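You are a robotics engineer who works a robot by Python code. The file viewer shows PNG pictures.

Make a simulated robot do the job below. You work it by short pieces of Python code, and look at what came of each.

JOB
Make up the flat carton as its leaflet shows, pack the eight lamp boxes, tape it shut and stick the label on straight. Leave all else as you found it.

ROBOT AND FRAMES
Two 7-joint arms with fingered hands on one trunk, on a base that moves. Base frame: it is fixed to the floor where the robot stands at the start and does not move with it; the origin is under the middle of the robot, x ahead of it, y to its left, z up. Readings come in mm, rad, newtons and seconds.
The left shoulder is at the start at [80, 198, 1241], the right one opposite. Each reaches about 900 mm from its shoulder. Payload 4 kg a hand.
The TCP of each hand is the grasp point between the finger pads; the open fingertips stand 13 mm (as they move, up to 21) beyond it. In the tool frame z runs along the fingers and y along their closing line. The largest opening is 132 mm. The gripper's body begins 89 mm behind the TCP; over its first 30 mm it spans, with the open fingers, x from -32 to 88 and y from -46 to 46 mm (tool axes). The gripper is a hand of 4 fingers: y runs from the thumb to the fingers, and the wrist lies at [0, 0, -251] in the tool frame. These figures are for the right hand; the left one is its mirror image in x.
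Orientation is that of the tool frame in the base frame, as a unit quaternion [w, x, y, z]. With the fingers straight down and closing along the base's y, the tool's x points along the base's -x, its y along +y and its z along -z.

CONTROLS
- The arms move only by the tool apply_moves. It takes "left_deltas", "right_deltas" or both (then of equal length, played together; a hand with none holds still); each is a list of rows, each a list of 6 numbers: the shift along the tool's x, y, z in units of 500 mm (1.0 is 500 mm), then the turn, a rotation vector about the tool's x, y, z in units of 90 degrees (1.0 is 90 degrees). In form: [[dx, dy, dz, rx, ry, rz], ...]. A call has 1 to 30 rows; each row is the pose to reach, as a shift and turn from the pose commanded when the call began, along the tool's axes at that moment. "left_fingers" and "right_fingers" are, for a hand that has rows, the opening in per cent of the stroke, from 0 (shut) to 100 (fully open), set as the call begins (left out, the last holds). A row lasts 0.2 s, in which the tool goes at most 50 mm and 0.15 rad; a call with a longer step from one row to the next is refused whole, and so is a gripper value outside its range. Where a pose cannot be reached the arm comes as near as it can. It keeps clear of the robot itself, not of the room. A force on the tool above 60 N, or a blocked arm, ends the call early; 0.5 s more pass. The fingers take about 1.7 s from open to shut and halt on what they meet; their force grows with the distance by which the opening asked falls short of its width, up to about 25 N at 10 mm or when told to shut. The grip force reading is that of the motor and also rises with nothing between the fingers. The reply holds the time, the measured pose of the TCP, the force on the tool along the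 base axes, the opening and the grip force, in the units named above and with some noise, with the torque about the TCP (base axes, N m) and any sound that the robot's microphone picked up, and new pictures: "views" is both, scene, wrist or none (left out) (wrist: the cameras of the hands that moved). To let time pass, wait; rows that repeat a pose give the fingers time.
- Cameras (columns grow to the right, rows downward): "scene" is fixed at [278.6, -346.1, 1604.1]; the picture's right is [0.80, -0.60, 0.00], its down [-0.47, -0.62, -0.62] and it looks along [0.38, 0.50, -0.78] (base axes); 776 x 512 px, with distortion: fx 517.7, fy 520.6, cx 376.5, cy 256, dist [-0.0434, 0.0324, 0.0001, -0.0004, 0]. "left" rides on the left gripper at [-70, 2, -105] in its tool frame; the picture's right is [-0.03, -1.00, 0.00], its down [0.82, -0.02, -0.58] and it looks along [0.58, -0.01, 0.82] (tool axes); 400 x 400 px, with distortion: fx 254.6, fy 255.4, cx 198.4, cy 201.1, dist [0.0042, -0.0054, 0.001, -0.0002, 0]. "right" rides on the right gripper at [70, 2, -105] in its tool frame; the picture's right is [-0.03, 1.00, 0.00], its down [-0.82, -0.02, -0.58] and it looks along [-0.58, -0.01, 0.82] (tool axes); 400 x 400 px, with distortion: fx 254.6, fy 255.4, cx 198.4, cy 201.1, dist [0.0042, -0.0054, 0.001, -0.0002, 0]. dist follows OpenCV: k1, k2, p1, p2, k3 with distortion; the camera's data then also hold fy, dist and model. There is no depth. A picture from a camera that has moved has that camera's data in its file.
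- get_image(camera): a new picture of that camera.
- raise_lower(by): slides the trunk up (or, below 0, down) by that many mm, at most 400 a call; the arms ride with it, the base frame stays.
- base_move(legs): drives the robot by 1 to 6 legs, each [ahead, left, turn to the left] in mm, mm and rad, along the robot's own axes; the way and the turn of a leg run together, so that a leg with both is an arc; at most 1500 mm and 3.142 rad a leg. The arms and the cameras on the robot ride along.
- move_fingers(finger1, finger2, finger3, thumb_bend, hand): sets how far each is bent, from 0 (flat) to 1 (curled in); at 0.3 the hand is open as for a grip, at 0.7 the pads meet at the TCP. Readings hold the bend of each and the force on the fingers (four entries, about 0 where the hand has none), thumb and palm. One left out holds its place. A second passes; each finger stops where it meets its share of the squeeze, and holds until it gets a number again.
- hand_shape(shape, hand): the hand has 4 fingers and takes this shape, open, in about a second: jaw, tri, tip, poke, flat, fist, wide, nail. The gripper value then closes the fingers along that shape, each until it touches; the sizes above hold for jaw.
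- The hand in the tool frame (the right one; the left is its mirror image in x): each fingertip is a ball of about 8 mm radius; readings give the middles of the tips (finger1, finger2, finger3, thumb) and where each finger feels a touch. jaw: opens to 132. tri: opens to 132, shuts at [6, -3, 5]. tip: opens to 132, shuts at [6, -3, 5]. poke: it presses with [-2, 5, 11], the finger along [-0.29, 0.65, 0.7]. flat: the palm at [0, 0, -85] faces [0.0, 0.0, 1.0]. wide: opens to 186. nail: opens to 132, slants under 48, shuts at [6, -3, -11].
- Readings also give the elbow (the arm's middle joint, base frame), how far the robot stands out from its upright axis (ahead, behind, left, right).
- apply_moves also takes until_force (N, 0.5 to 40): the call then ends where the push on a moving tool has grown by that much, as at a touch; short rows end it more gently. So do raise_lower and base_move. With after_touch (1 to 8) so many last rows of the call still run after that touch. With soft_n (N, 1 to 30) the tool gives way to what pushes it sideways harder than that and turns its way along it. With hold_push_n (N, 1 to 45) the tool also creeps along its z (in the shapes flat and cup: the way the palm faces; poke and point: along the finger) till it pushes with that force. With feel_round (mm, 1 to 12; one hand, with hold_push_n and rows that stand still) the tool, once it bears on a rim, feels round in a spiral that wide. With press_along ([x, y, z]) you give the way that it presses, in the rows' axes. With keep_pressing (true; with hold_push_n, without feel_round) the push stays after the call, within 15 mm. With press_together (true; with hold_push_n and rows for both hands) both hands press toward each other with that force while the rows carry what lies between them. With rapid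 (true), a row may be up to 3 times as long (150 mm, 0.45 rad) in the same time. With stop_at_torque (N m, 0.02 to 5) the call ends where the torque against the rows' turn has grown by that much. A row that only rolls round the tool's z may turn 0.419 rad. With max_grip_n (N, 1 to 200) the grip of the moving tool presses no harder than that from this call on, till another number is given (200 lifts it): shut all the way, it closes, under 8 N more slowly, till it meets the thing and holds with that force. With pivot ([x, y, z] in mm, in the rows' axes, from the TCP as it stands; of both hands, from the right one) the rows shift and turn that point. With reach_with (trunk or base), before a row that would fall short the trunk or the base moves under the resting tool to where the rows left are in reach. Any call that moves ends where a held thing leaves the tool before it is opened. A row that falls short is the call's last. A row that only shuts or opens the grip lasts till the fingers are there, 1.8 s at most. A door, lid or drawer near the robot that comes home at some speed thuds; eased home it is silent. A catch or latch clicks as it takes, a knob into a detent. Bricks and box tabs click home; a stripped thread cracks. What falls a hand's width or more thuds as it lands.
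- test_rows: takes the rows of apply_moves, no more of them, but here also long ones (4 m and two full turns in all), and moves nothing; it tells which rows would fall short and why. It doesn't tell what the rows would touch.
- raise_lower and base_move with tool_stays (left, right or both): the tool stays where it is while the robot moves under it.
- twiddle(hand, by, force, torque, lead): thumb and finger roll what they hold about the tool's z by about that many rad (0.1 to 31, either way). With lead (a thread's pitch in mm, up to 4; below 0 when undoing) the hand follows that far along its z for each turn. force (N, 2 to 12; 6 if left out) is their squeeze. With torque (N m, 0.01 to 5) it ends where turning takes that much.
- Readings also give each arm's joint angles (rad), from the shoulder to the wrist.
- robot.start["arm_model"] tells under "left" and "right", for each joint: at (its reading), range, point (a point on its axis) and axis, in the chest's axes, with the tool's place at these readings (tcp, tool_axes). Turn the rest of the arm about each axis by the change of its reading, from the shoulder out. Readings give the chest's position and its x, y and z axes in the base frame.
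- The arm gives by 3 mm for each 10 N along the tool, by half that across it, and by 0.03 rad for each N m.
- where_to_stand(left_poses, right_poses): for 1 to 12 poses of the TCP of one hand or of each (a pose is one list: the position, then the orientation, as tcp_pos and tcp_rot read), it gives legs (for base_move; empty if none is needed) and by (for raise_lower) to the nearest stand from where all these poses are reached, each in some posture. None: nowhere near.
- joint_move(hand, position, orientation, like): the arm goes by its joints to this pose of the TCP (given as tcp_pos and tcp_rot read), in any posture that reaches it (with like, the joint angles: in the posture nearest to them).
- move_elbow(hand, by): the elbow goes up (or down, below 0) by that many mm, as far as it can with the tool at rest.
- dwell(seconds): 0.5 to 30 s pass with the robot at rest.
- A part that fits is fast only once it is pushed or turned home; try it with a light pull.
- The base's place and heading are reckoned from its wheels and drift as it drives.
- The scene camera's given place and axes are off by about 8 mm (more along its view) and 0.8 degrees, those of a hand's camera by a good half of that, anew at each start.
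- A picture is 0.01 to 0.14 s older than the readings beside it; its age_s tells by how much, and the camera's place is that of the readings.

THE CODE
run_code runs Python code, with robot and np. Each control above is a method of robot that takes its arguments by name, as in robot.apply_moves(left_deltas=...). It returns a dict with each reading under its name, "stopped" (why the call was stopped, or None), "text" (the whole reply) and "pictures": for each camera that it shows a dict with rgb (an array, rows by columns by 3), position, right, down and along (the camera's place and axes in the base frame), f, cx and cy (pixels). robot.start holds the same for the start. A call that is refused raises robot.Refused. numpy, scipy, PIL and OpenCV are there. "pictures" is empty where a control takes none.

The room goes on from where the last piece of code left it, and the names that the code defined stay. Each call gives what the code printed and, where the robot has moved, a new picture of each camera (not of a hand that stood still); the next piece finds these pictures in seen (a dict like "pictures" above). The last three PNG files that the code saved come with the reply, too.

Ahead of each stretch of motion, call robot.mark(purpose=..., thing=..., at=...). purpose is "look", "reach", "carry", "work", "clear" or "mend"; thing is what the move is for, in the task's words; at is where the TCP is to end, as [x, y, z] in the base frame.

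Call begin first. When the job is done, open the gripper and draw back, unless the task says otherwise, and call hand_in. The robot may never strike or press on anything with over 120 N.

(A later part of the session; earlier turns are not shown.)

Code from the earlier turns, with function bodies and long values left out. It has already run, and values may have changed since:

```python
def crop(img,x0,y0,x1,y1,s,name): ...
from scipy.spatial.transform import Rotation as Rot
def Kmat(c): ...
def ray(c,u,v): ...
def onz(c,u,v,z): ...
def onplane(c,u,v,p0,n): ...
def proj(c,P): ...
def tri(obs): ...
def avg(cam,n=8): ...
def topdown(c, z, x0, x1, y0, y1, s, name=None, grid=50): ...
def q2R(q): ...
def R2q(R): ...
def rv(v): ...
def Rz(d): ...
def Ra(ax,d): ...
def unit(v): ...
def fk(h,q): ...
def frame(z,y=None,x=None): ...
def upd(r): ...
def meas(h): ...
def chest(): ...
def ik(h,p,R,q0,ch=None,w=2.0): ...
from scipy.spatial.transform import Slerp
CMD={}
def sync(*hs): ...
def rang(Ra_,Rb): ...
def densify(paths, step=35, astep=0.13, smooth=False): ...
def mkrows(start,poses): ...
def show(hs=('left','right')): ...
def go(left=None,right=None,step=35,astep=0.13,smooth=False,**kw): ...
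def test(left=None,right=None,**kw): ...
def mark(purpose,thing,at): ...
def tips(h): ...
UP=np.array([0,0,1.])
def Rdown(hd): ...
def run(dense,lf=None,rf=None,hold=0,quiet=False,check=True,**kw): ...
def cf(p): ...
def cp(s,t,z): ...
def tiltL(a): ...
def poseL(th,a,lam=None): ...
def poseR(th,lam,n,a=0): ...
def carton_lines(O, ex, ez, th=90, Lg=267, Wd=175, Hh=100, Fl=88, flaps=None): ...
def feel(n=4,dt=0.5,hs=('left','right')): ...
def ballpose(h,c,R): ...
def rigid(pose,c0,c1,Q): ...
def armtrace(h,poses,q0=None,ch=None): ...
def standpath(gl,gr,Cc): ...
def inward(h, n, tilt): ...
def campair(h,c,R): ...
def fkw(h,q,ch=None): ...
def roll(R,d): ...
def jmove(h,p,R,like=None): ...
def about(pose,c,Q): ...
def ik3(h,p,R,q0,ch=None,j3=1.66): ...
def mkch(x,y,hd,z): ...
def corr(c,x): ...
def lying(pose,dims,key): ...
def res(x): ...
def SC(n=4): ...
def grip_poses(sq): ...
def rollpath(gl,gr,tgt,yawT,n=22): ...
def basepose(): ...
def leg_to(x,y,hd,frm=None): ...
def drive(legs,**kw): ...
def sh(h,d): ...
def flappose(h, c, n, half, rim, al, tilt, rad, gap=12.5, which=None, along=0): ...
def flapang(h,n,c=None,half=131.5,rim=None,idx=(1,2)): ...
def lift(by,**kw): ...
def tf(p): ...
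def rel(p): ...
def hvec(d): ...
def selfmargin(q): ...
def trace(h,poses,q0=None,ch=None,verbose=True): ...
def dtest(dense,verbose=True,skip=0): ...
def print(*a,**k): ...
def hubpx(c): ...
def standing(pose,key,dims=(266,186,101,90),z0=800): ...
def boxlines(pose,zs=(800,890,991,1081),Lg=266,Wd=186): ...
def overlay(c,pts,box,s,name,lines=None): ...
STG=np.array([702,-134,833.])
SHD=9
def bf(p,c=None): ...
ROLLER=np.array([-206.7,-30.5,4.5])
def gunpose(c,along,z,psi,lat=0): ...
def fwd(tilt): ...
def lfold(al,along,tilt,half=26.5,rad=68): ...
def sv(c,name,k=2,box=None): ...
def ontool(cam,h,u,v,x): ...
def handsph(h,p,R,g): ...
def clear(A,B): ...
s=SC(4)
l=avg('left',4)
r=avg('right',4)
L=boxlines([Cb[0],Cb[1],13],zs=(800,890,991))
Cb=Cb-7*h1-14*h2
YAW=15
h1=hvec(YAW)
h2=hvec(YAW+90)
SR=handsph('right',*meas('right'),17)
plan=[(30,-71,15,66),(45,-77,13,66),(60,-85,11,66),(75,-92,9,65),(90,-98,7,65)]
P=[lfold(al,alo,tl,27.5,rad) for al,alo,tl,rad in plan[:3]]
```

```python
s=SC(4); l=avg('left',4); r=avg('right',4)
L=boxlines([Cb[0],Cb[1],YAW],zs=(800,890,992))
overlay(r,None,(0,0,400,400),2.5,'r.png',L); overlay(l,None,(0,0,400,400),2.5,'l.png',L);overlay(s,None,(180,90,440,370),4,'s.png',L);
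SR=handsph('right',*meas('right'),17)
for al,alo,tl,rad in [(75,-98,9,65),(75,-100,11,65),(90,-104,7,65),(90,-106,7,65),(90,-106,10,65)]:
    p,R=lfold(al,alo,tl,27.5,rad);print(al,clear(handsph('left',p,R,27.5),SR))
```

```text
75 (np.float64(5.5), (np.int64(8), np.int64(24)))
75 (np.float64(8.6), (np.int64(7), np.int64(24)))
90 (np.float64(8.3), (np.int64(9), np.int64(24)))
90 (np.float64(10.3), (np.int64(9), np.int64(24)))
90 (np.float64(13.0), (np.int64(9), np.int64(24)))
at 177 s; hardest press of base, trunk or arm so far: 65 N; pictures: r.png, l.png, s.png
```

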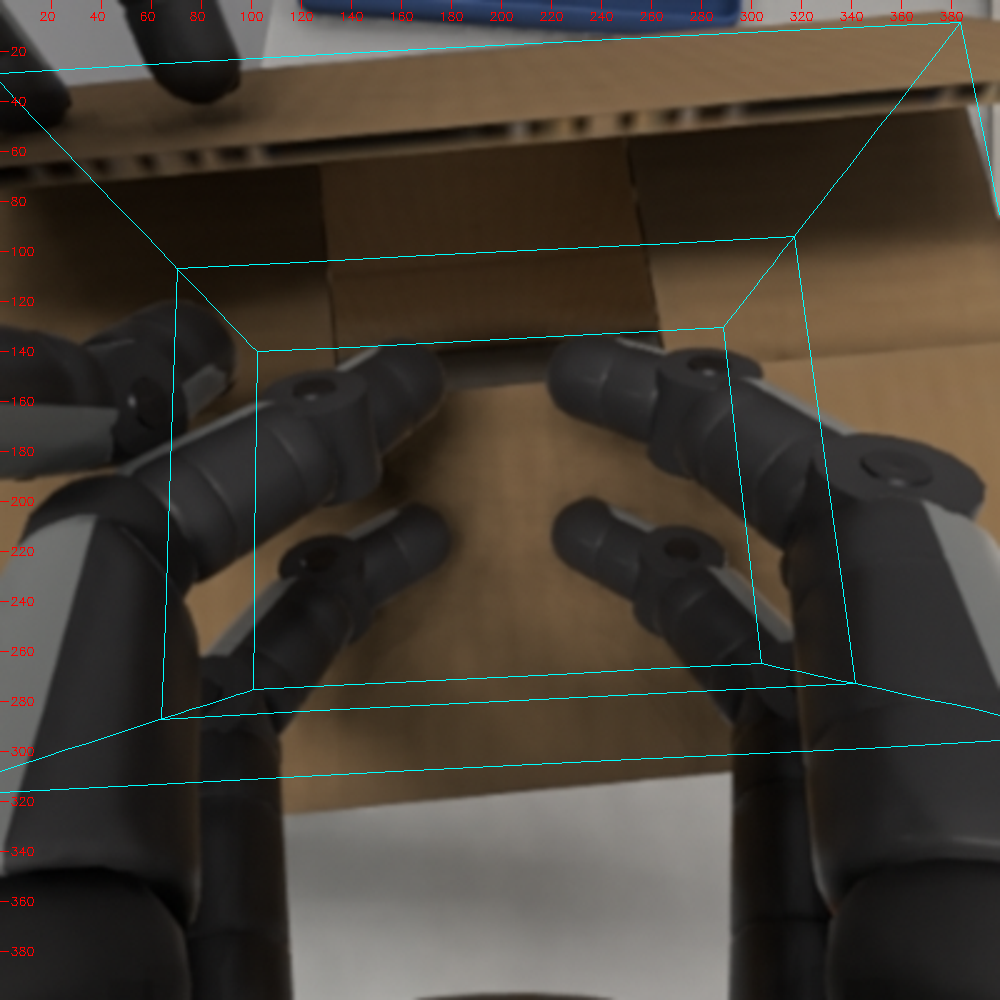

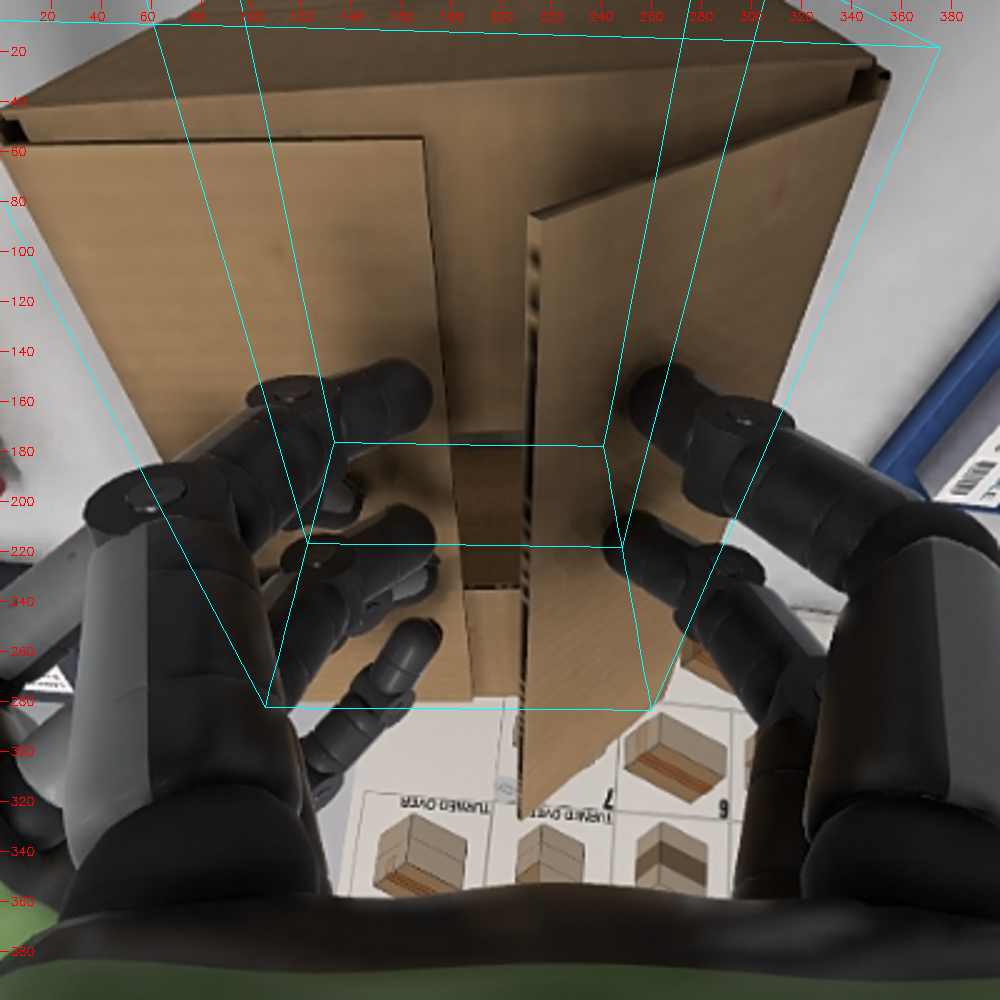

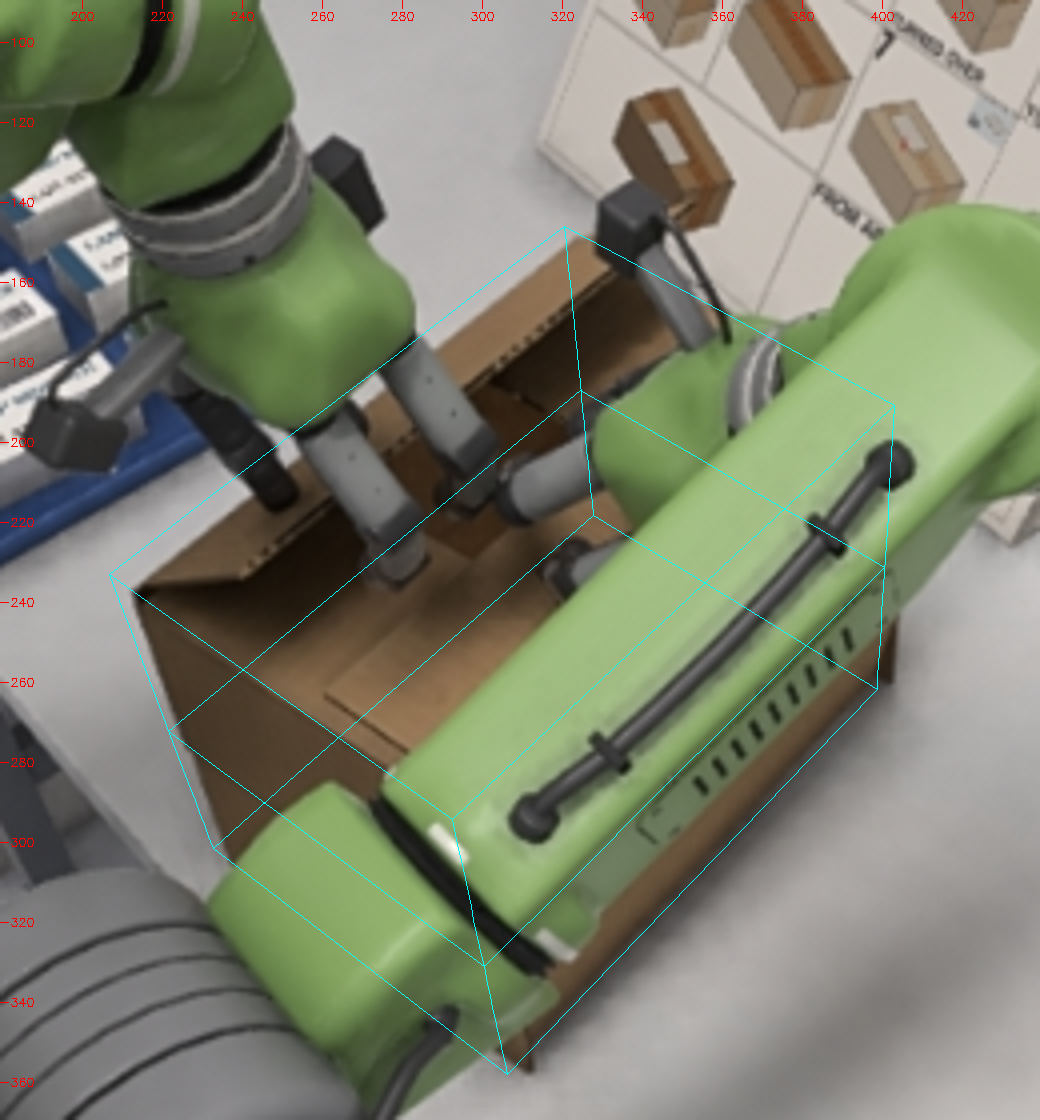

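```python
for uv,z in [((113,326),992.5),((292,308),992.5),((180,157),992.5),((399,136),992.5),((112,26),992),((380,8),992),((128,66),990),((134,140),990),((250,58),990),((263,138),990)]:
    print('R',uv,bf(onz(r,*uv,z),Cb))
for uv,z in [((0,43),990),((349,22),990),((2,58),992.5),((169,55),992.5),((189,280),992.5),((355,30),992),((265,279),992),((180,172),990),((208,172),990)]:
    print('L',uv,bf(onz(l,*uv,z),Cb))
```

```text
R (113, 326) [ -51.2 -101.   992.5]
R (292, 308) [ 48.7 -96.3 992.5]
R (180, 157) [-10.4  -5.5 992.5]
R (399, 136) [126.    0.9 992.5]
R (112, 26) [-53.1  90.  992. ]
R (380, 8) [130.4  93.6 992. ]
R (128, 66) [-42.9  60.6 990. ]
R (134, 140) [-39.3   8.2 990. ]
R (250, 58) [ 39.   61.9 990. ]
R (263, 138) [ 42.5   5.1 990. ]
L (0, 43) [-118.5  -85.1  990. ]
L (349, 22) [-131.    82.3  990. ]
L (2, 58) [-112.5  -85.9  992.5]
L (169, 55) [-115.7   -2.4  992.5]
L (189, 280) [124.    7.  992.5]
L (355, 30) [-128.3   85.6  992. ]
L (265, 279) [121.   96.5 992. ]
L (180, 172) [-38.4   0.8 990. ]
L (208, 172) [-38.8  21.  990. ]
at 177 s; hardest press of base, trunk or arm so far: 65 N; pictures: none, as the robot has not moved
```

```python
Cb=Cb-5*h2; c=Cb.copy(); YAW=17.5; h1=hvec(YAW); h2=hvec(YAW+90); RIM=989
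SR=handsph('right',*meas('right'),17)
print([bf(t,Cb) for t in tips('right')],[bf(t,Cb) for t in tips('left')])
plan=[(64,-95,11,65),(76,-101,10,64),(90,-103,8,64)]
P=[lfold(al,alo,tl,27.5,rad) for al,alo,tl,rad in plan]
cl=[clear(handsph('left',p,R,27.5),SR)[0] for p,R in P];print(cl)
assert min(cl)>3
mark('work','left long bottom flap of the carton',P[-1][0])
r_=go(left=P,step=12,hold=2); show(('right',));print([bf(t,Cb) for t in tips('left')])
```

```text
[array([  17.4,  -12.6, 1028.5]), array([  17.5,  -37.7, 1002.6]), array([ -19. ,  -34.9, 1003.1]), array([ -15.9,  -10.5, 1028.5])] [array([ -84.3,   -4.1, 1035.7]), array([ -49.3,   -6.3, 1042.7]), array([ -46.6,   48.6, 1043.6]), array([ -83.4,   50.6, 1035.6])]
[np.float64(3.2), np.float64(4.9), np.float64(6.6)]
left p [ 453.6  149.1 1012.6] err [0.3 0.2 3.1] z [ 13.   5. -99.] x [95. 29. 14.] F [1.9, 0.6, 3.0] M [0.11, 0.08, -0.02] open 37.9 ff [0.1, 0.0, 0.0, 0.1, 3.7, 0.0] q [-0.76, -0.52, 1.61, 0.97, 0.95, -2.6, 0.27]
t 179.5 stopped None
right p [ 542.8  149.6 1018.6] err [2.4 0.4 6.8] z [-16.  69. -71.] x [-17.  69.  71.] F [-0.3, 0.3, 14.1] M [-0.11, 0.11, 0.07] open 18.4 ff [0.1, 3.6, 11.2, 0.0, 0.0, 0.0] q [0.14, -0.4, 1.38, 0.97, 1.82, -2.49, 1.15]
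t 179.5 stopped None
[array([-102.5,  -26.6, 1005. ]), array([ -67.2,  -27.4, 1009.9]), array([ -66.6,   27.6, 1011. ]), array([-102.6,   24.9, 1006. ])]
at 179 s; hardest press of base, trunk or arm so far: 65 N; pictures: scene, left
```

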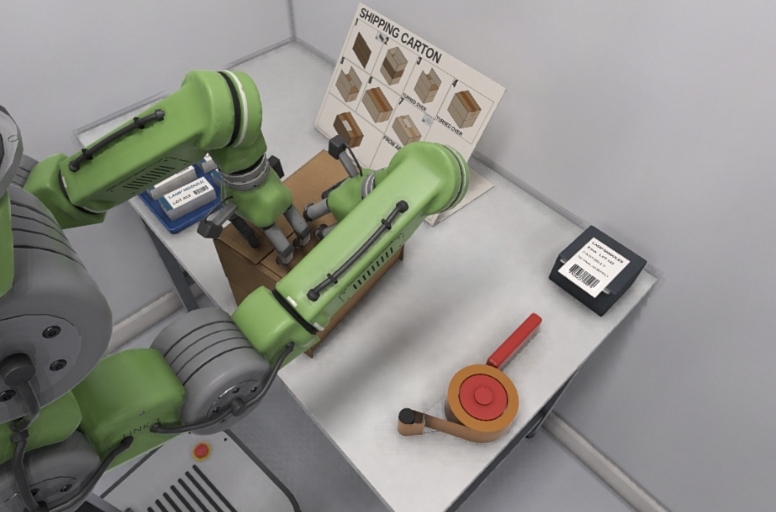

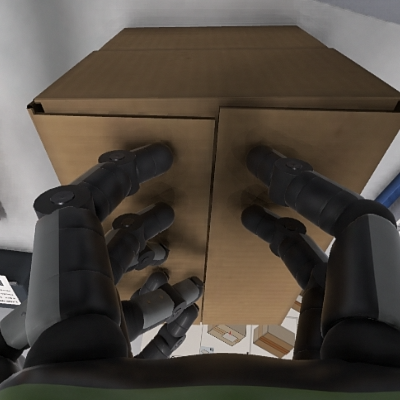

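```python
mark('work','long bottom flaps of the carton',sh('left',h1*3-UP*7)[0])
r_=go(left=[sh('left',h1*2-UP*3),sh('left',h1*3.5-UP*8)],step=4,hold=2); show(('right',));print([bf(t,Cb) for t in tips('left')])
s=SC(4); l=avg('left',4); r=avg('right',4)
L=boxlines([Cb[0],Cb[1],YAW],zs=(800,890,992))
overlay(r,None,(0,0,400,400),2.5,'r.png',L); overlay(l,None,(0,0,400,400),2.5,'l.png',L)
print()
```

```text
left p [ 454.8  147.7 1009.8] err [-1.9 -2.2  8.3] z [ 13.   4. -99.] x [94. 30. 14.] F [-4.4, -1.5, 17.2] M [0.1, 0.5, 0.11] open 39.2 ff [5.0, 0.0, 0.0, 0.1, 12.0, 0.0] q [-0.75, -0.5, 1.6, 0.96, 0.95, -2.59, 0.27]
t 181.0 stopped None
right p [ 541.1  148.7 1019.1] err [ 0.7 -0.5  7.3] z [-16.  69. -71.] x [-17.  69.  71.] F [0.4, 0.5, 13.4] M [-0.1, 0.15, 0.0] open 18.1 ff [0.0, 1.1, 11.9, 0.1, 0.0, 0.0] q [0.13, -0.39, 1.37, 0.97, 1.81, -2.48, 1.15]
t 181.0 stopped None
[array([-101.7,  -28. , 1002.4]), array([ -66.3,  -29.1, 1007.2]), array([ -66. ,   25.9, 1008. ]), array([-103.5,   25.6, 1001.5])]
at 181 s; hardest press of base, trunk or arm so far: 65 N; pictures: scene, r.png, l.png
```

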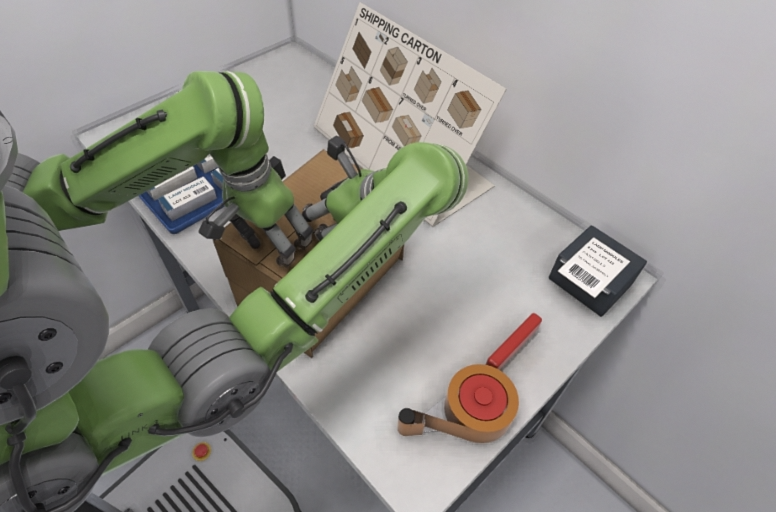

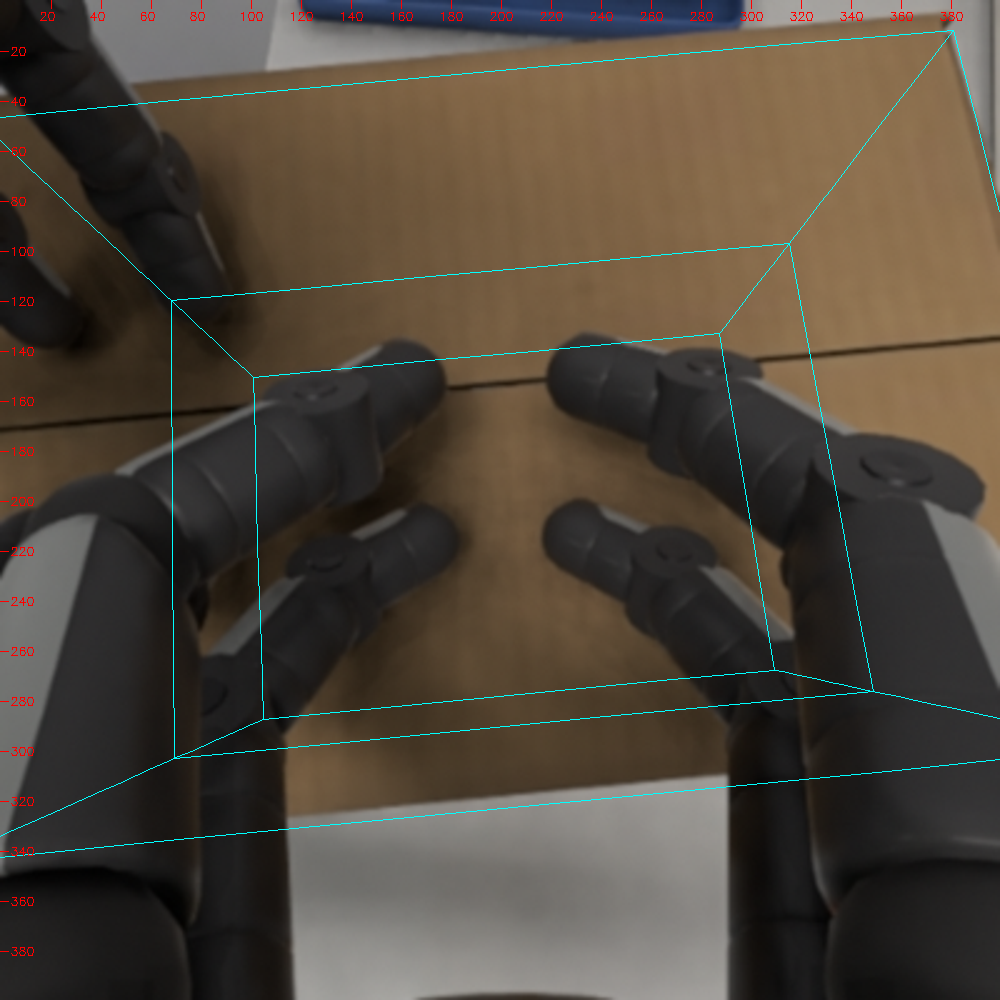

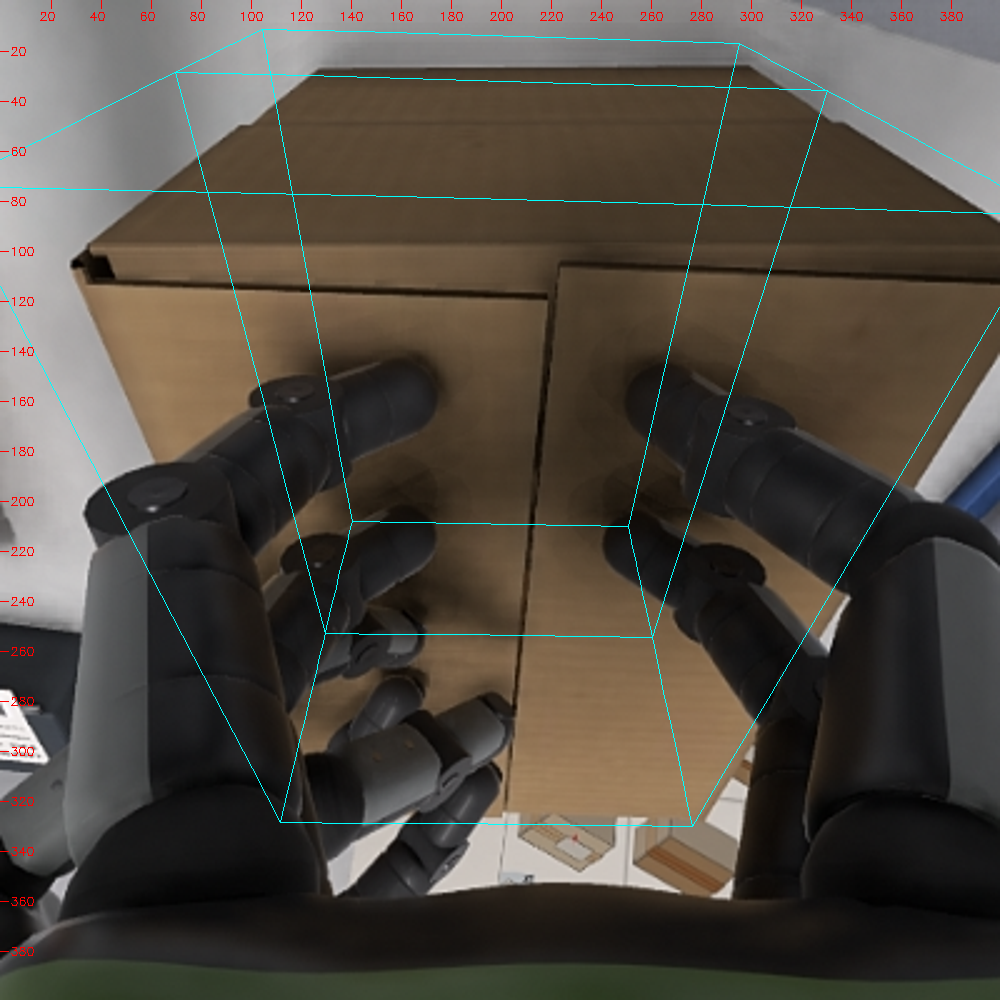

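```python
T=tips('left');mid=(T[0]+T[3])/2
PL=about(CMD['left'],mid,Rz(-6)); PL=(PL[0]-h1*1.0,PL[1])
PR=sh('right',-h1*4)
mark('work','square the carton',PL[0])
r_=go(left=[PL],right=[PR],step=2,astep=0.04,hold=2)
l=avg('left',4); overlay(l,None,(0,0,400,400),2.5,'l.png',None);print()
```

```text
left p [ 454.5  146.7 1010.4] err [-1.9 -0.9  8.9] z [ 13.   2. -99.] x [97. 20. 14.] F [-1.2, -0.4, 18.1] M [0.1, 0.4, 0.02] open 40.8 ff [6.5, 0.0, 0.0, 0.0, 11.8, 0.0] q [-0.75, -0.5, 1.58, 1.0, 0.96, -2.59, 0.16]
right p [ 539.6  147.5 1019.9] err [ 3.  -0.5  8.1] z [-15.  69. -71.] x [-17.  69.  71.] F [2.8, 0.8, 14.1] M [-0.04, -0.1, 0.04] open 18.3 ff [0.0, 6.3, 8.0, 0.0, 0.1, 0.0] q [0.14, -0.41, 1.38, 0.99, 1.81, -2.48, 1.14]
t 182.5 stopped None
at 182 s; hardest press of base, trunk or arm so far: 65 N; pictures: scene, left, l.png
```

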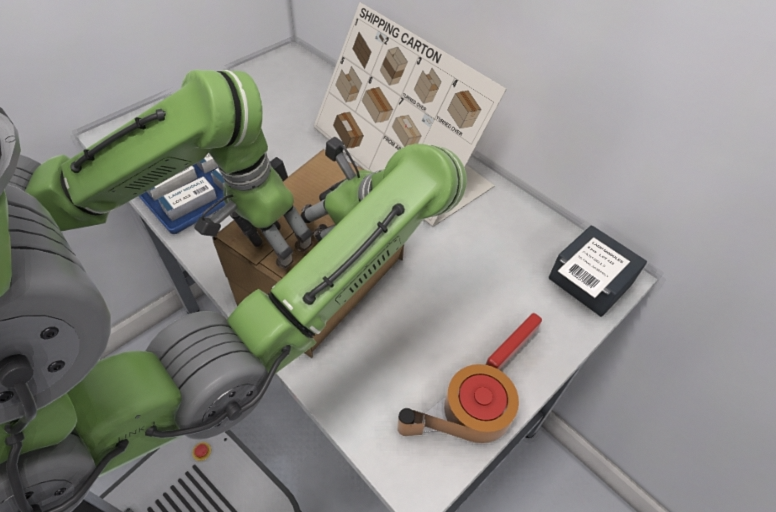

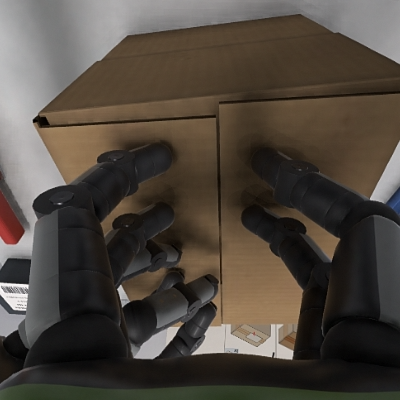

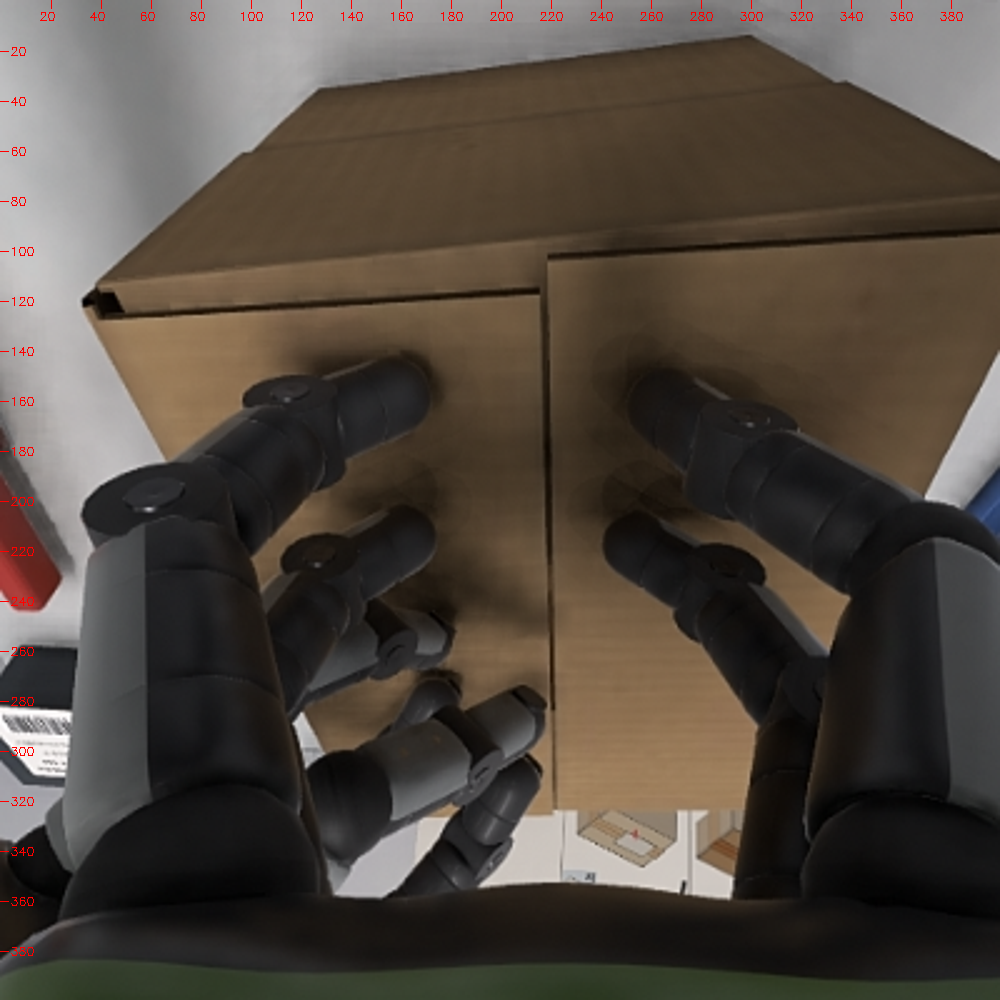

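```python
r=avg('right',4)
for uv,z in [((0,172),992.5),((399,135),992.5)]: pass
overlay(r,None,(0,0,400,400),2.5,'r.png',boxlines([Cb[0],Cb[1],YAW],zs=(800,890,992)))
s=SC(4);overlay(s,None,(380,290,580,470),5,'s.png')
print(chest()[0],np.degrees(basepose()[2]),STG,SHD,Cb)
Rg=Rdown(SHD)
print('pick');q,w,e=trace('right',[(np.array(STG)+UP*250,Rg),(np.array(STG)+UP*110,Rg),(np.array(STG),Rg)])
print('far');
trace('right',[(np.array(STG)+UP*200,Rg)]+[gunpose(Cb,*a) for a in [(165,1030,92),(160,937,95),(145,937,95),(145,937,100),(145,992,95),(133,1004,92),(40,1004,85),(0,1004,75),(-40,1004,60)]],q0=q)
```

```text
[  68.9  113.1 1338.2] 13.162107650005751 [ 702. -134.  833.] 9 [535.2 174.7   0. ]
pick
right q [  37   41  146    3   95 -245  222] err 0 0.00 m 0.99 elbow [ 405.  -92. 1268.] wrist [ 702. -134. 1334.] wloc [ 560. -385.   -4.]
right q [  37   25  133    3   65 -198  193] err 0 0.00 m 0.84 elbow [ 398.  -91. 1215.] wrist [ 702. -134. 1194.] wloc [ 560. -385. -144.]
right q [  37   31  104    3   50 -166  177] err 0 0.00 m 0.90 elbow [ 412.  -93. 1177.] wrist [ 702. -134. 1084.] wloc [ 560. -385. -254.]
far
right q [  37   33  144    3   82 -227  210] err 0 0.00 m 0.91 elbow [ 400.  -91. 1248.] wrist [ 702. -134. 1284.] wloc [ 560. -385.  -54.]
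right q [  14  101   50    3  237 -224   82] err 0 0.00 m 1.61 elbow [ 502.  -35. 1277.] wrist [ 805.   -9. 1236.] wloc [ 689. -286. -103.]
right q [  14  122  -14   29  231 -221   67] err 3 0.02 m 1.82 elbow [ 513.  -34. 1235.] wrist [ 805.   -8. 1142.] wloc [ 689. -286. -196.]
right q [  15  103   23   11  233 -224   69] err 0 0.00 m 1.62 elbow [ 505.  -36. 1236.] wrist [ 796.  -11. 1141.] wloc [ 679. -287. -198.]
right q [  14  123  -16   31  230 -219   75] err 4 0.03 m 1.82 elbow [ 512.  -34. 1233.] wrist [ 803.   -8. 1139.] wloc [ 688. -285. -200.]
right q [  15   94   52    3  236 -225   81] err 0 0.00 m 1.53 elbow [ 496.  -36. 1256.] wrist [ 796.  -11. 1195.] wloc [ 680. -287. -143.]
right q [  16   72   82    3  239 -226   86] err 0 0.00 m 1.32 elbow [ 470.  -41. 1244.] wrist [ 775.  -18. 1210.] wloc [ 657. -288. -129.]
right q [  21   -1  164    3  248 -236   90] err 0 0.00 m 0.58 elbow [ 355.  -59. 1218.] wrist [ 662.  -54. 1213.] wloc [ 540. -297. -126.]
right q [  27  -46  166   65  261 -244   98] err 0 0.00 m 0.13 elbow [ 286.  -65. 1161.] wrist [ 589.  -77. 1212.] wloc [ 463. -303. -127.]
right q [  37  -89  166  112  282 -264   92] err 0 0.00 m -0.31 elbow [ 202.  -63. 1137.] wrist [ 501. -105. 1198.] wloc [ 371. -310. -140.]
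at 182 s; hardest press of base, trunk or arm so far: 65 N; pictures: r.png, s.png
```

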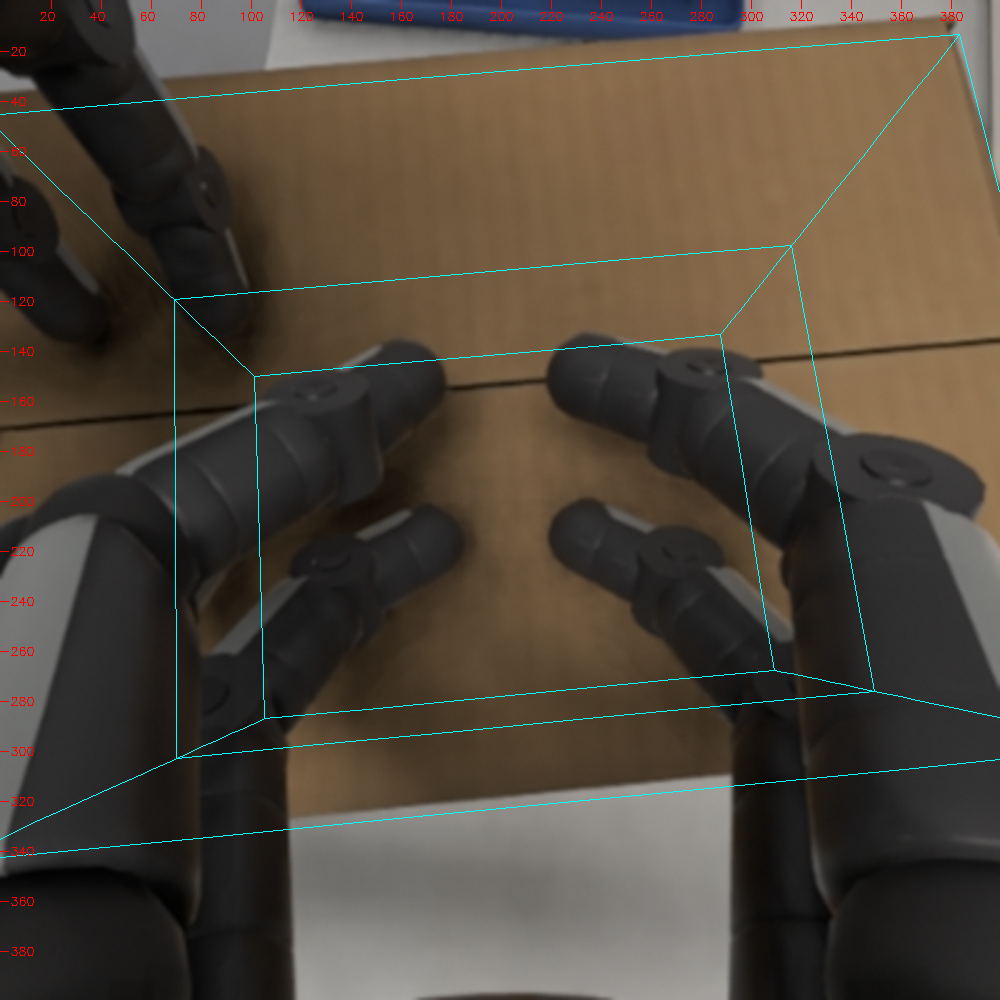

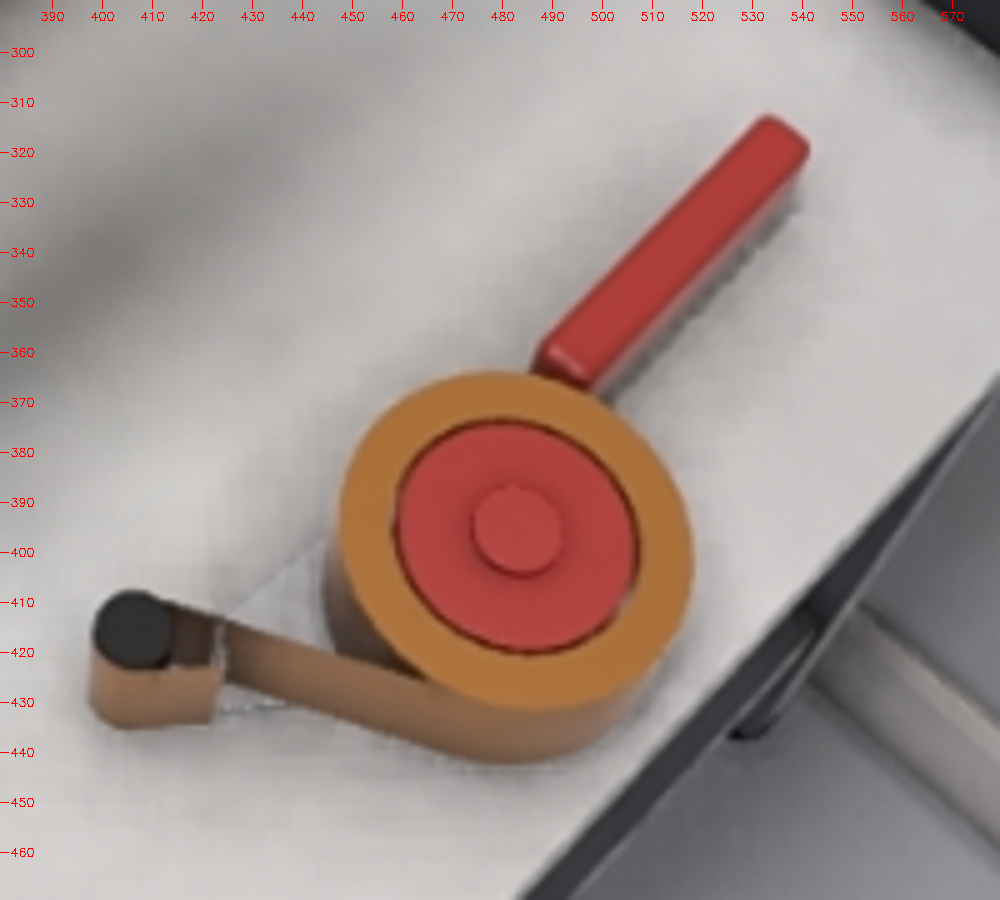

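```python
print([np.round(j['range'],2).tolist() for j in robot.start['arm_model']['right']['joints']] if 'joints' in robot.start['arm_model']['right'] else robot.start['arm_model']['right'])
for uv,z in [((0,171),992.5),((399,136),992.5),((110,28),992),((378,6),992),((115,326),992.5),((291,309),992.5),((399,72),992)]:
    print('R',uv,bf(onz(r,*uv,z),Cb))
for uv,z in [((424,411),802),((445,397),802),((406,415.5),853),((483,395.5),857),((537,316.5),845),((492,363),845)]: print(uv,onz(s,*uv,z))
Lp=CMD['left']
for (x,y,hd,z) in [(69,113,13.2,1338),(69,113,22,1338),(80,113,25,1338),(90,110,28,1338),(90,90,28,1338),(100,90,25,1338)]:
    ch=mkch(x,y,hd,z);print('--',x,y,hd)
    trace('left',[Lp],ch=ch)
    trace('right',[gunpose(Cb,*a) for a in [(160,990,100),(160,937,105),(133,1004,92),(30,1004,82)]],q0=[0.14,1.0,0.5,0.03,2.37,-2.24,0.82],ch=ch)
```

```text
{'at': [-0.4386, -1.1287, 1.62926, 1.56015, 1.84708, 2.86007, 0.71489], 'range': [[-1.8675, 1.8675], [-1.15192, 2.16421], [-0.45379, 1.65806], [0.03491, 2.56563], [-2.86234, 2.86234], [-2.86234, 2.86234], [-3.00197, 3.00197]], 'point': [[78.7, -198.0, 100.2], [78.8, -198.0, 0.1], [-58.5, -262.4, -71.9], [43.2, -214.7, -201.8], [136.5, -170.9, -187.5], [302.2, -93.2, -89.7], [302.3, -93.2, -159.7]], 'axis': [[0.0009, 0.0003, -1.0], [0.4246, -0.9054, 0.0001], [0.4246, -0.9054, 0.0001], [0.4246, -0.9054, 0.0001], [0.7985, 0.3745, 0.4714], [0.6546, 0.5679, -0.499], [0.0012, 0.0007, -1.0]], 'slides': [False, False, False, False, False, False, False], 'tcp': [302.5, -93.0, -341.1], 'tool_axes': [[-1.0, 0.0001, -0.0012], [0.0001, 1.0, 0.0007], [0.0012, 0.0007, -1.0]]}
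R (0, 171) [-124.1    4.7  992.5]
R (399, 136) [123.    4.3 992.5]
R (110, 28) [-54.   98.9 992. ]
R (378, 6) [130.6  99.2 992. ]
R (115, 326) [-57.3 -90.1 992.5]
R (291, 309) [ 40.5 -90.2 992.5]
R (399, 72) [133.5  48.1 992. ]
(424, 411) [ 530.4 -138.   802. ]
(445, 397) [ 573.1 -140.5  802. ]
(406, 415.5) [ 488.  -140.6  853. ]
(483, 395.5) [ 600.5 -187.9  857. ]
(537, 316.5) [ 780.7 -137.9  845. ]
(492, 363) [ 656.1 -154.1  845. ]
-- 69 113 13.2
left q [ -75  -55  166   91   86 -246    6] err 0 0.00 m 0.55 elbow [ 169.  284. 1152.] wrist [ 422.  141. 1250.] wloc [350. -54. -88.]
right q [  14  132  -16   30  231 -219   83] err 4 0.02 m 1.91 elbow [ 520.  -31. 1261.] wrist [ 818.   -4. 1191.] wloc [ 703. -284. -147.]
right q [  14  126  -20   32  221 -206   76] err 16 0.10 m 1.85 elbow [ 513.  -31. 1235.] wrist [ 805.   -4. 1142.] wloc [ 689. -282. -196.]
right q [  16   72   82    3  239 -226   86] err 0 0.00 m 1.32 elbow [ 470.  -41. 1244.] wrist [ 775.  -18. 1210.] wloc [ 657. -289. -128.]
right q [  23  -15  166   24  252 -238   93] err 0 0.00 m 0.44 elbow [ 335.  -61. 1197.] wrist [ 642.  -60. 1213.] wloc [ 518. -299. -125.]
-- 69 113 22
left q [ -86  -41  165   73   80 -237   -3] err 0 0.00 m 0.69 elbow [ 161.  277. 1165.] wrist [ 422.  141. 1250.] wloc [ 338. -107.  -88.]
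right q [  32  100   42    3  237 -228   88] err 0 0.00 m 1.59 elbow [ 529.  -21. 1259.] wrist [ 827.   -2. 1188.] wloc [ 660. -390. -150.]
right q [  32  123  -18   31  229 -220   83] err 6 0.04 m 1.82 elbow [ 538.  -19. 1231.] wrist [ 829.    1. 1134.] wloc [ 662. -389. -204.]
right q [  34   53  105    3  244 -232   94] err 0 0.00 m 1.12 elbow [ 469.  -31. 1231.] wrist [ 775.  -18. 1210.] wloc [ 605. -386. -128.]
right q [  43  -31  166   45  261 -246  107] err 0 0.00 m 0.28 elbow [ 337.  -46. 1177.] wrist [ 642.  -60. 1213.] wloc [ 467. -375. -125.]
-- 80 113 25
left q [ -92  -41  165   73   80 -237   -3] err 0 0.00 m 0.69 elbow [ 161.  277. 1165.] wrist [ 422.  141. 1250.] wloc [ 322. -119.  -88.]
right q [  38   80   68    3  240 -230   96] err 0 0.00 m 1.38 elbow [ 525.  -18. 1241.] wrist [ 827.   -1. 1188.] wloc [ 629. -420. -150.]
right q [  38  109    8   19  234 -227   87] err 1 0.00 m 1.68 elbow [ 552.  -14. 1229.] wrist [ 842.    3. 1129.] wloc [ 645. -422. -209.]
right q [  41   41  120    3  246 -234   97] err 0 0.00 m 0.99 elbow [ 468.  -27. 1225.] wrist [ 775.  -18. 1210.] wloc [ 574. -412. -128.]
right q [  50  -41  166   59  266 -250  114] err 0 0.00 m 0.17 elbow [ 339.  -40. 1165.] wrist [ 642.  -60. 1213.] wloc [ 436. -394. -125.]
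-- 90 110 28
left q [ -96  -41  165   73   80 -237   -4] err 0 0.00 m 0.69 elbow [ 159.  274. 1164.] wrist [ 422.  141. 1250.] wloc [ 308. -129.  -88.]
right q [  44   65   86    3  241 -231  100] err 0 0.00 m 1.23 elbow [ 523.  -15. 1231.] wrist [ 827.   -1. 1188.] wloc [ 599. -445. -150.]
right q [  44   87   46    3  235 -229   89] err 0 0.00 m 1.45 elbow [ 552.  -12. 1226.] wrist [ 843.    4. 1129.] wloc [ 615. -448. -209.]
right q [  47   30  132    3  248 -236  100] err 0 0.00 m 0.88 elbow [ 468.  -24. 1221.] wrist [ 775.  -18. 1210.] wloc [ 545. -435. -128.]
right q [  57  -50  166   71  269 -252  119] err 0 0.00 m 0.07 elbow [ 341.  -35. 1157.] wrist [ 642.  -60. 1213.] wloc [ 408. -409. -125.]
-- 90 90 28
left q [ -91  -45  165   79   82 -239   -7] err 0 0.00 m 0.65 elbow [ 155.  262. 1160.] wrist [ 422.  141. 1250.] wloc [ 317. -111.  -88.]
right q [  41   66   85    3  237 -225   96] err 0 0.00 m 1.24 elbow [ 524.  -26. 1232.] wrist [ 827.   -1. 1188.] wloc [ 608. -427. -150.]
right q [  40   89   44    3  232 -223   85] err 0 0.00 m 1.47 elbow [ 553.  -22. 1227.] wrist [ 843.    4. 1129.] wloc [ 625. -430. -209.]
right q [  43   30  131    3  243 -229   95] err 0 0.00 m 0.89 elbow [ 468.  -35. 1221.] wrist [ 775.  -18. 1210.] wloc [ 554. -417. -128.]
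right q [  52  -50  166   72  260 -243  111] err 0 0.00 m 0.08 elbow [ 340.  -50. 1156.] wrist [ 642.  -60. 1213.] wloc [ 417. -392. -125.]
-- 100 90 25
left q [ -89  -54  166   90   85 -244   -1] err 0 0.00 m 0.56 elbow [ 160.  267. 1152.] wrist [ 422.  141. 1250.] wloc [313. -90. -88.]
right q [  34   64   87    3  236 -223   95] err 0 0.00 m 1.23 elbow [ 525.  -30. 1231.] wrist [ 827.   -1. 1188.] wloc [ 621. -390. -150.]
right q [  34   87   47    3  231 -221   84] err 0 0.00 m 1.45 elbow [ 553.  -26. 1225.] wrist [ 843.    4. 1129.] wloc [ 637. -393. -209.]
right q [  36   29  133    3  241 -227   94] err 0 0.00 m 0.88 elbow [ 469.  -40. 1221.] wrist [ 775.  -18. 1210.] wloc [ 566. -383. -128.]
right q [  45  -51  166   73  257 -239  108] err 0 0.00 m 0.07 elbow [ 340.  -57. 1155.] wrist [ 642.  -60. 1213.] wloc [ 428. -365. -125.]
at 182 s; hardest press of base, trunk or arm so far: 65 N; pictures: none, as the robot has not moved
```

```python
Cb=Cb+4.5*h2+1.5*h1; c=Cb.copy()
STG=np.array(STG,float);Rg=Rdown(SHD)
p0,R0=CMD['right']
mid_R=Rot.from_matrix([R0,Rg]); sl=Slerp([0,1],mid_R)
PR=[(p0+UP*22-h2*22+h1*6,R0),(p0+UP*55-h2*95+h1*50,sl(0.25).as_matrix()),(np.array([680,-60,1030.]),sl(0.75).as_matrix()),(STG+UP*95,Rg)]
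T=tips('left');mid=(T[0]+T[3])/2
L0=CMD['left'];L1=about(L0,mid,Ra(h2,7.5));L1=(L1[0]-UP*2.5,L1[1])
print(L1[1][:,2]);
PL=[L0,L0,L1,L1]
d=densify({'left':PL,'right':PR},35,0.13,True)
print(min(clear(handsph('left',*a,27.5),handsph('right',*b,25))[0] for a,b in zip(d['left'],d['right'])),len(d['left']))
trace('right',d['right'][::2]);trace('left',[L1]);print(dtest(d))
```

```text
[ 0. -0. -1.]
17.7 15
right q [  19  -45  165   66  177 -245  104] err 0 0.00 m 0.14 elbow [ 288.  -57. 1161.] wrist [ 590.  -45. 1214.] wloc [ 472. -272. -124.]
right q [  24  -33  166   62  172 -250  129] err 0 0.00 m 0.26 elbow [ 308.  -62. 1174.] wrist [ 605.  -64. 1255.] wloc [ 481. -294.  -84.]
right q [  27  -23  166   56  159 -248  146] err 0 0.00 m 0.36 elbow [ 324.  -66. 1187.] wrist [ 617.  -77. 1276.] wloc [ 491. -310.  -62.]
right q [  29  -17  166   49  144 -244  158] err 0 0.00 m 0.42 elbow [ 333.  -71. 1196.] wrist [ 627.  -89. 1285.] wloc [ 497. -324.  -54.]
right q [  31   -9  166   38  125 -237  168] err 0 0.00 m 0.50 elbow [ 343.  -74. 1207.] wrist [ 639.  -99. 1285.] wloc [ 507. -337.  -54.]
right q [  33    1  165   20  104 -226  176] err 0 0.00 m 0.60 elbow [ 355.  -78. 1222.] wrist [ 656. -109. 1277.] wloc [ 521. -350.  -61.]
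right q [  35   13  157    3   82 -209  181] err 0 0.00 m 0.71 elbow [ 373.  -83. 1230.] wrist [ 677. -120. 1245.] wloc [ 539. -365.  -93.]
right q [  37   25  130    3   63 -194  190] err 0 0.00 m 0.84 elbow [ 399.  -91. 1209.] wrist [ 702. -134. 1179.] wloc [ 560. -385. -159.]
left q [ -69  -45  166   76  104 -256   12] err 0 0.00 m 0.65 elbow [ 188.  280. 1162.] wrist [ 453.  151. 1248.] wloc [383. -51. -91.]
True
at 182 s; hardest press of base, trunk or arm so far: 65 N; pictures: scene
```

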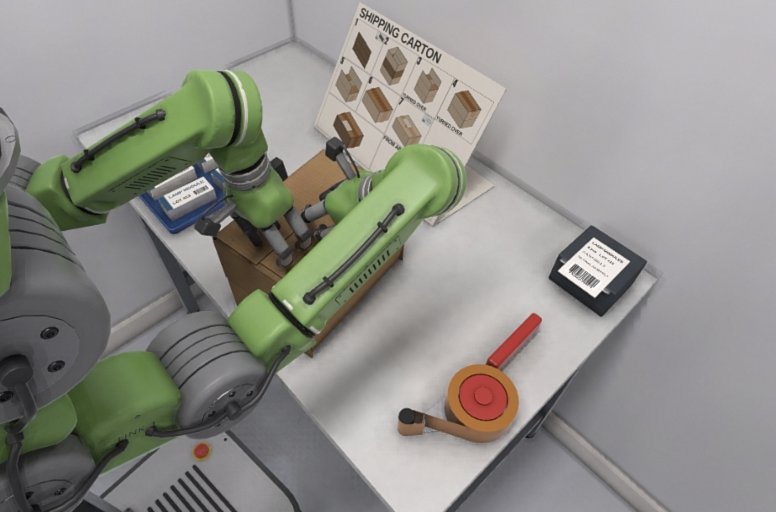

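```python
mark('reach','tape gun',STG)
run({h:d[h][:4] for h in d},quiet=True,check=False)
r_=run({h:d[h][4:] for h in d},rf=45,check=False,hold=1)
print([bf(t,Cb) for t in tips('left')])
r=avg('right',4);p,R=meas('right')
def gunlines(p,R):
    th=np.linspace(0,2*np.pi,25)
    out=[[p+R@np.array([ROLLER[0]+12*np.cos(t),ROLLER[1]+12*np.sin(t),-20]) for t in th],[p+R@np.array([-99+55*np.cos(t),29.5+55*np.sin(t),-22]) for t in th]]
    out.append([p+R@np.array(v) for v in [(-45,10,-12),(82,10,-12),(82,-10,-12),(-45,-10,-12),(-45,10,-12)]])
    return [np.array(o) for o in out]
overlay(r,None,(0,0,400,400),2.5,'r.png',gunlines(STG,Rg));print()
```

```text
left p [ 458.7  146.1 1005.8] err [ 2.7 -1.4  9.3] z [   1.   -0. -100.] x [98. 20.  1.] F [3.0, 1.6, 24.3] M [0.42, 0.47, -0.06] open 39.1 ff [4.1, 0.1, 1.9, 0.0, 18.2, 0.0] q [-0.69, -0.43, 1.65, 0.79, 1.11, -2.65, 0.2]
right p [ 701.9 -134.2  926.7] err [-0.1 -0.2 -1.3] z [   0.    0. -100.] x [99. 16.  0.] F [-0.3, 0.1, 0.4] M [0.05, -0.01, 0.0] open 59.3 ff [0.0, 0.1, 0.0, 0.0, 0.0, 0.0] q [0.37, 0.22, 1.06, 0.47, 0.76, -2.18, 2.04]
t 187.4 stopped None
[array([-104.2,  -36.1, 1000.6]), array([ -67.9,  -38. , 1001.2]), array([ -61.9,   16.7, 1001.4]), array([ -97.7,   21.2, 1000.3])]
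at 187 s; hardest press of base, trunk or arm so far: 65 N; pictures: scene, right, left, r.png
```

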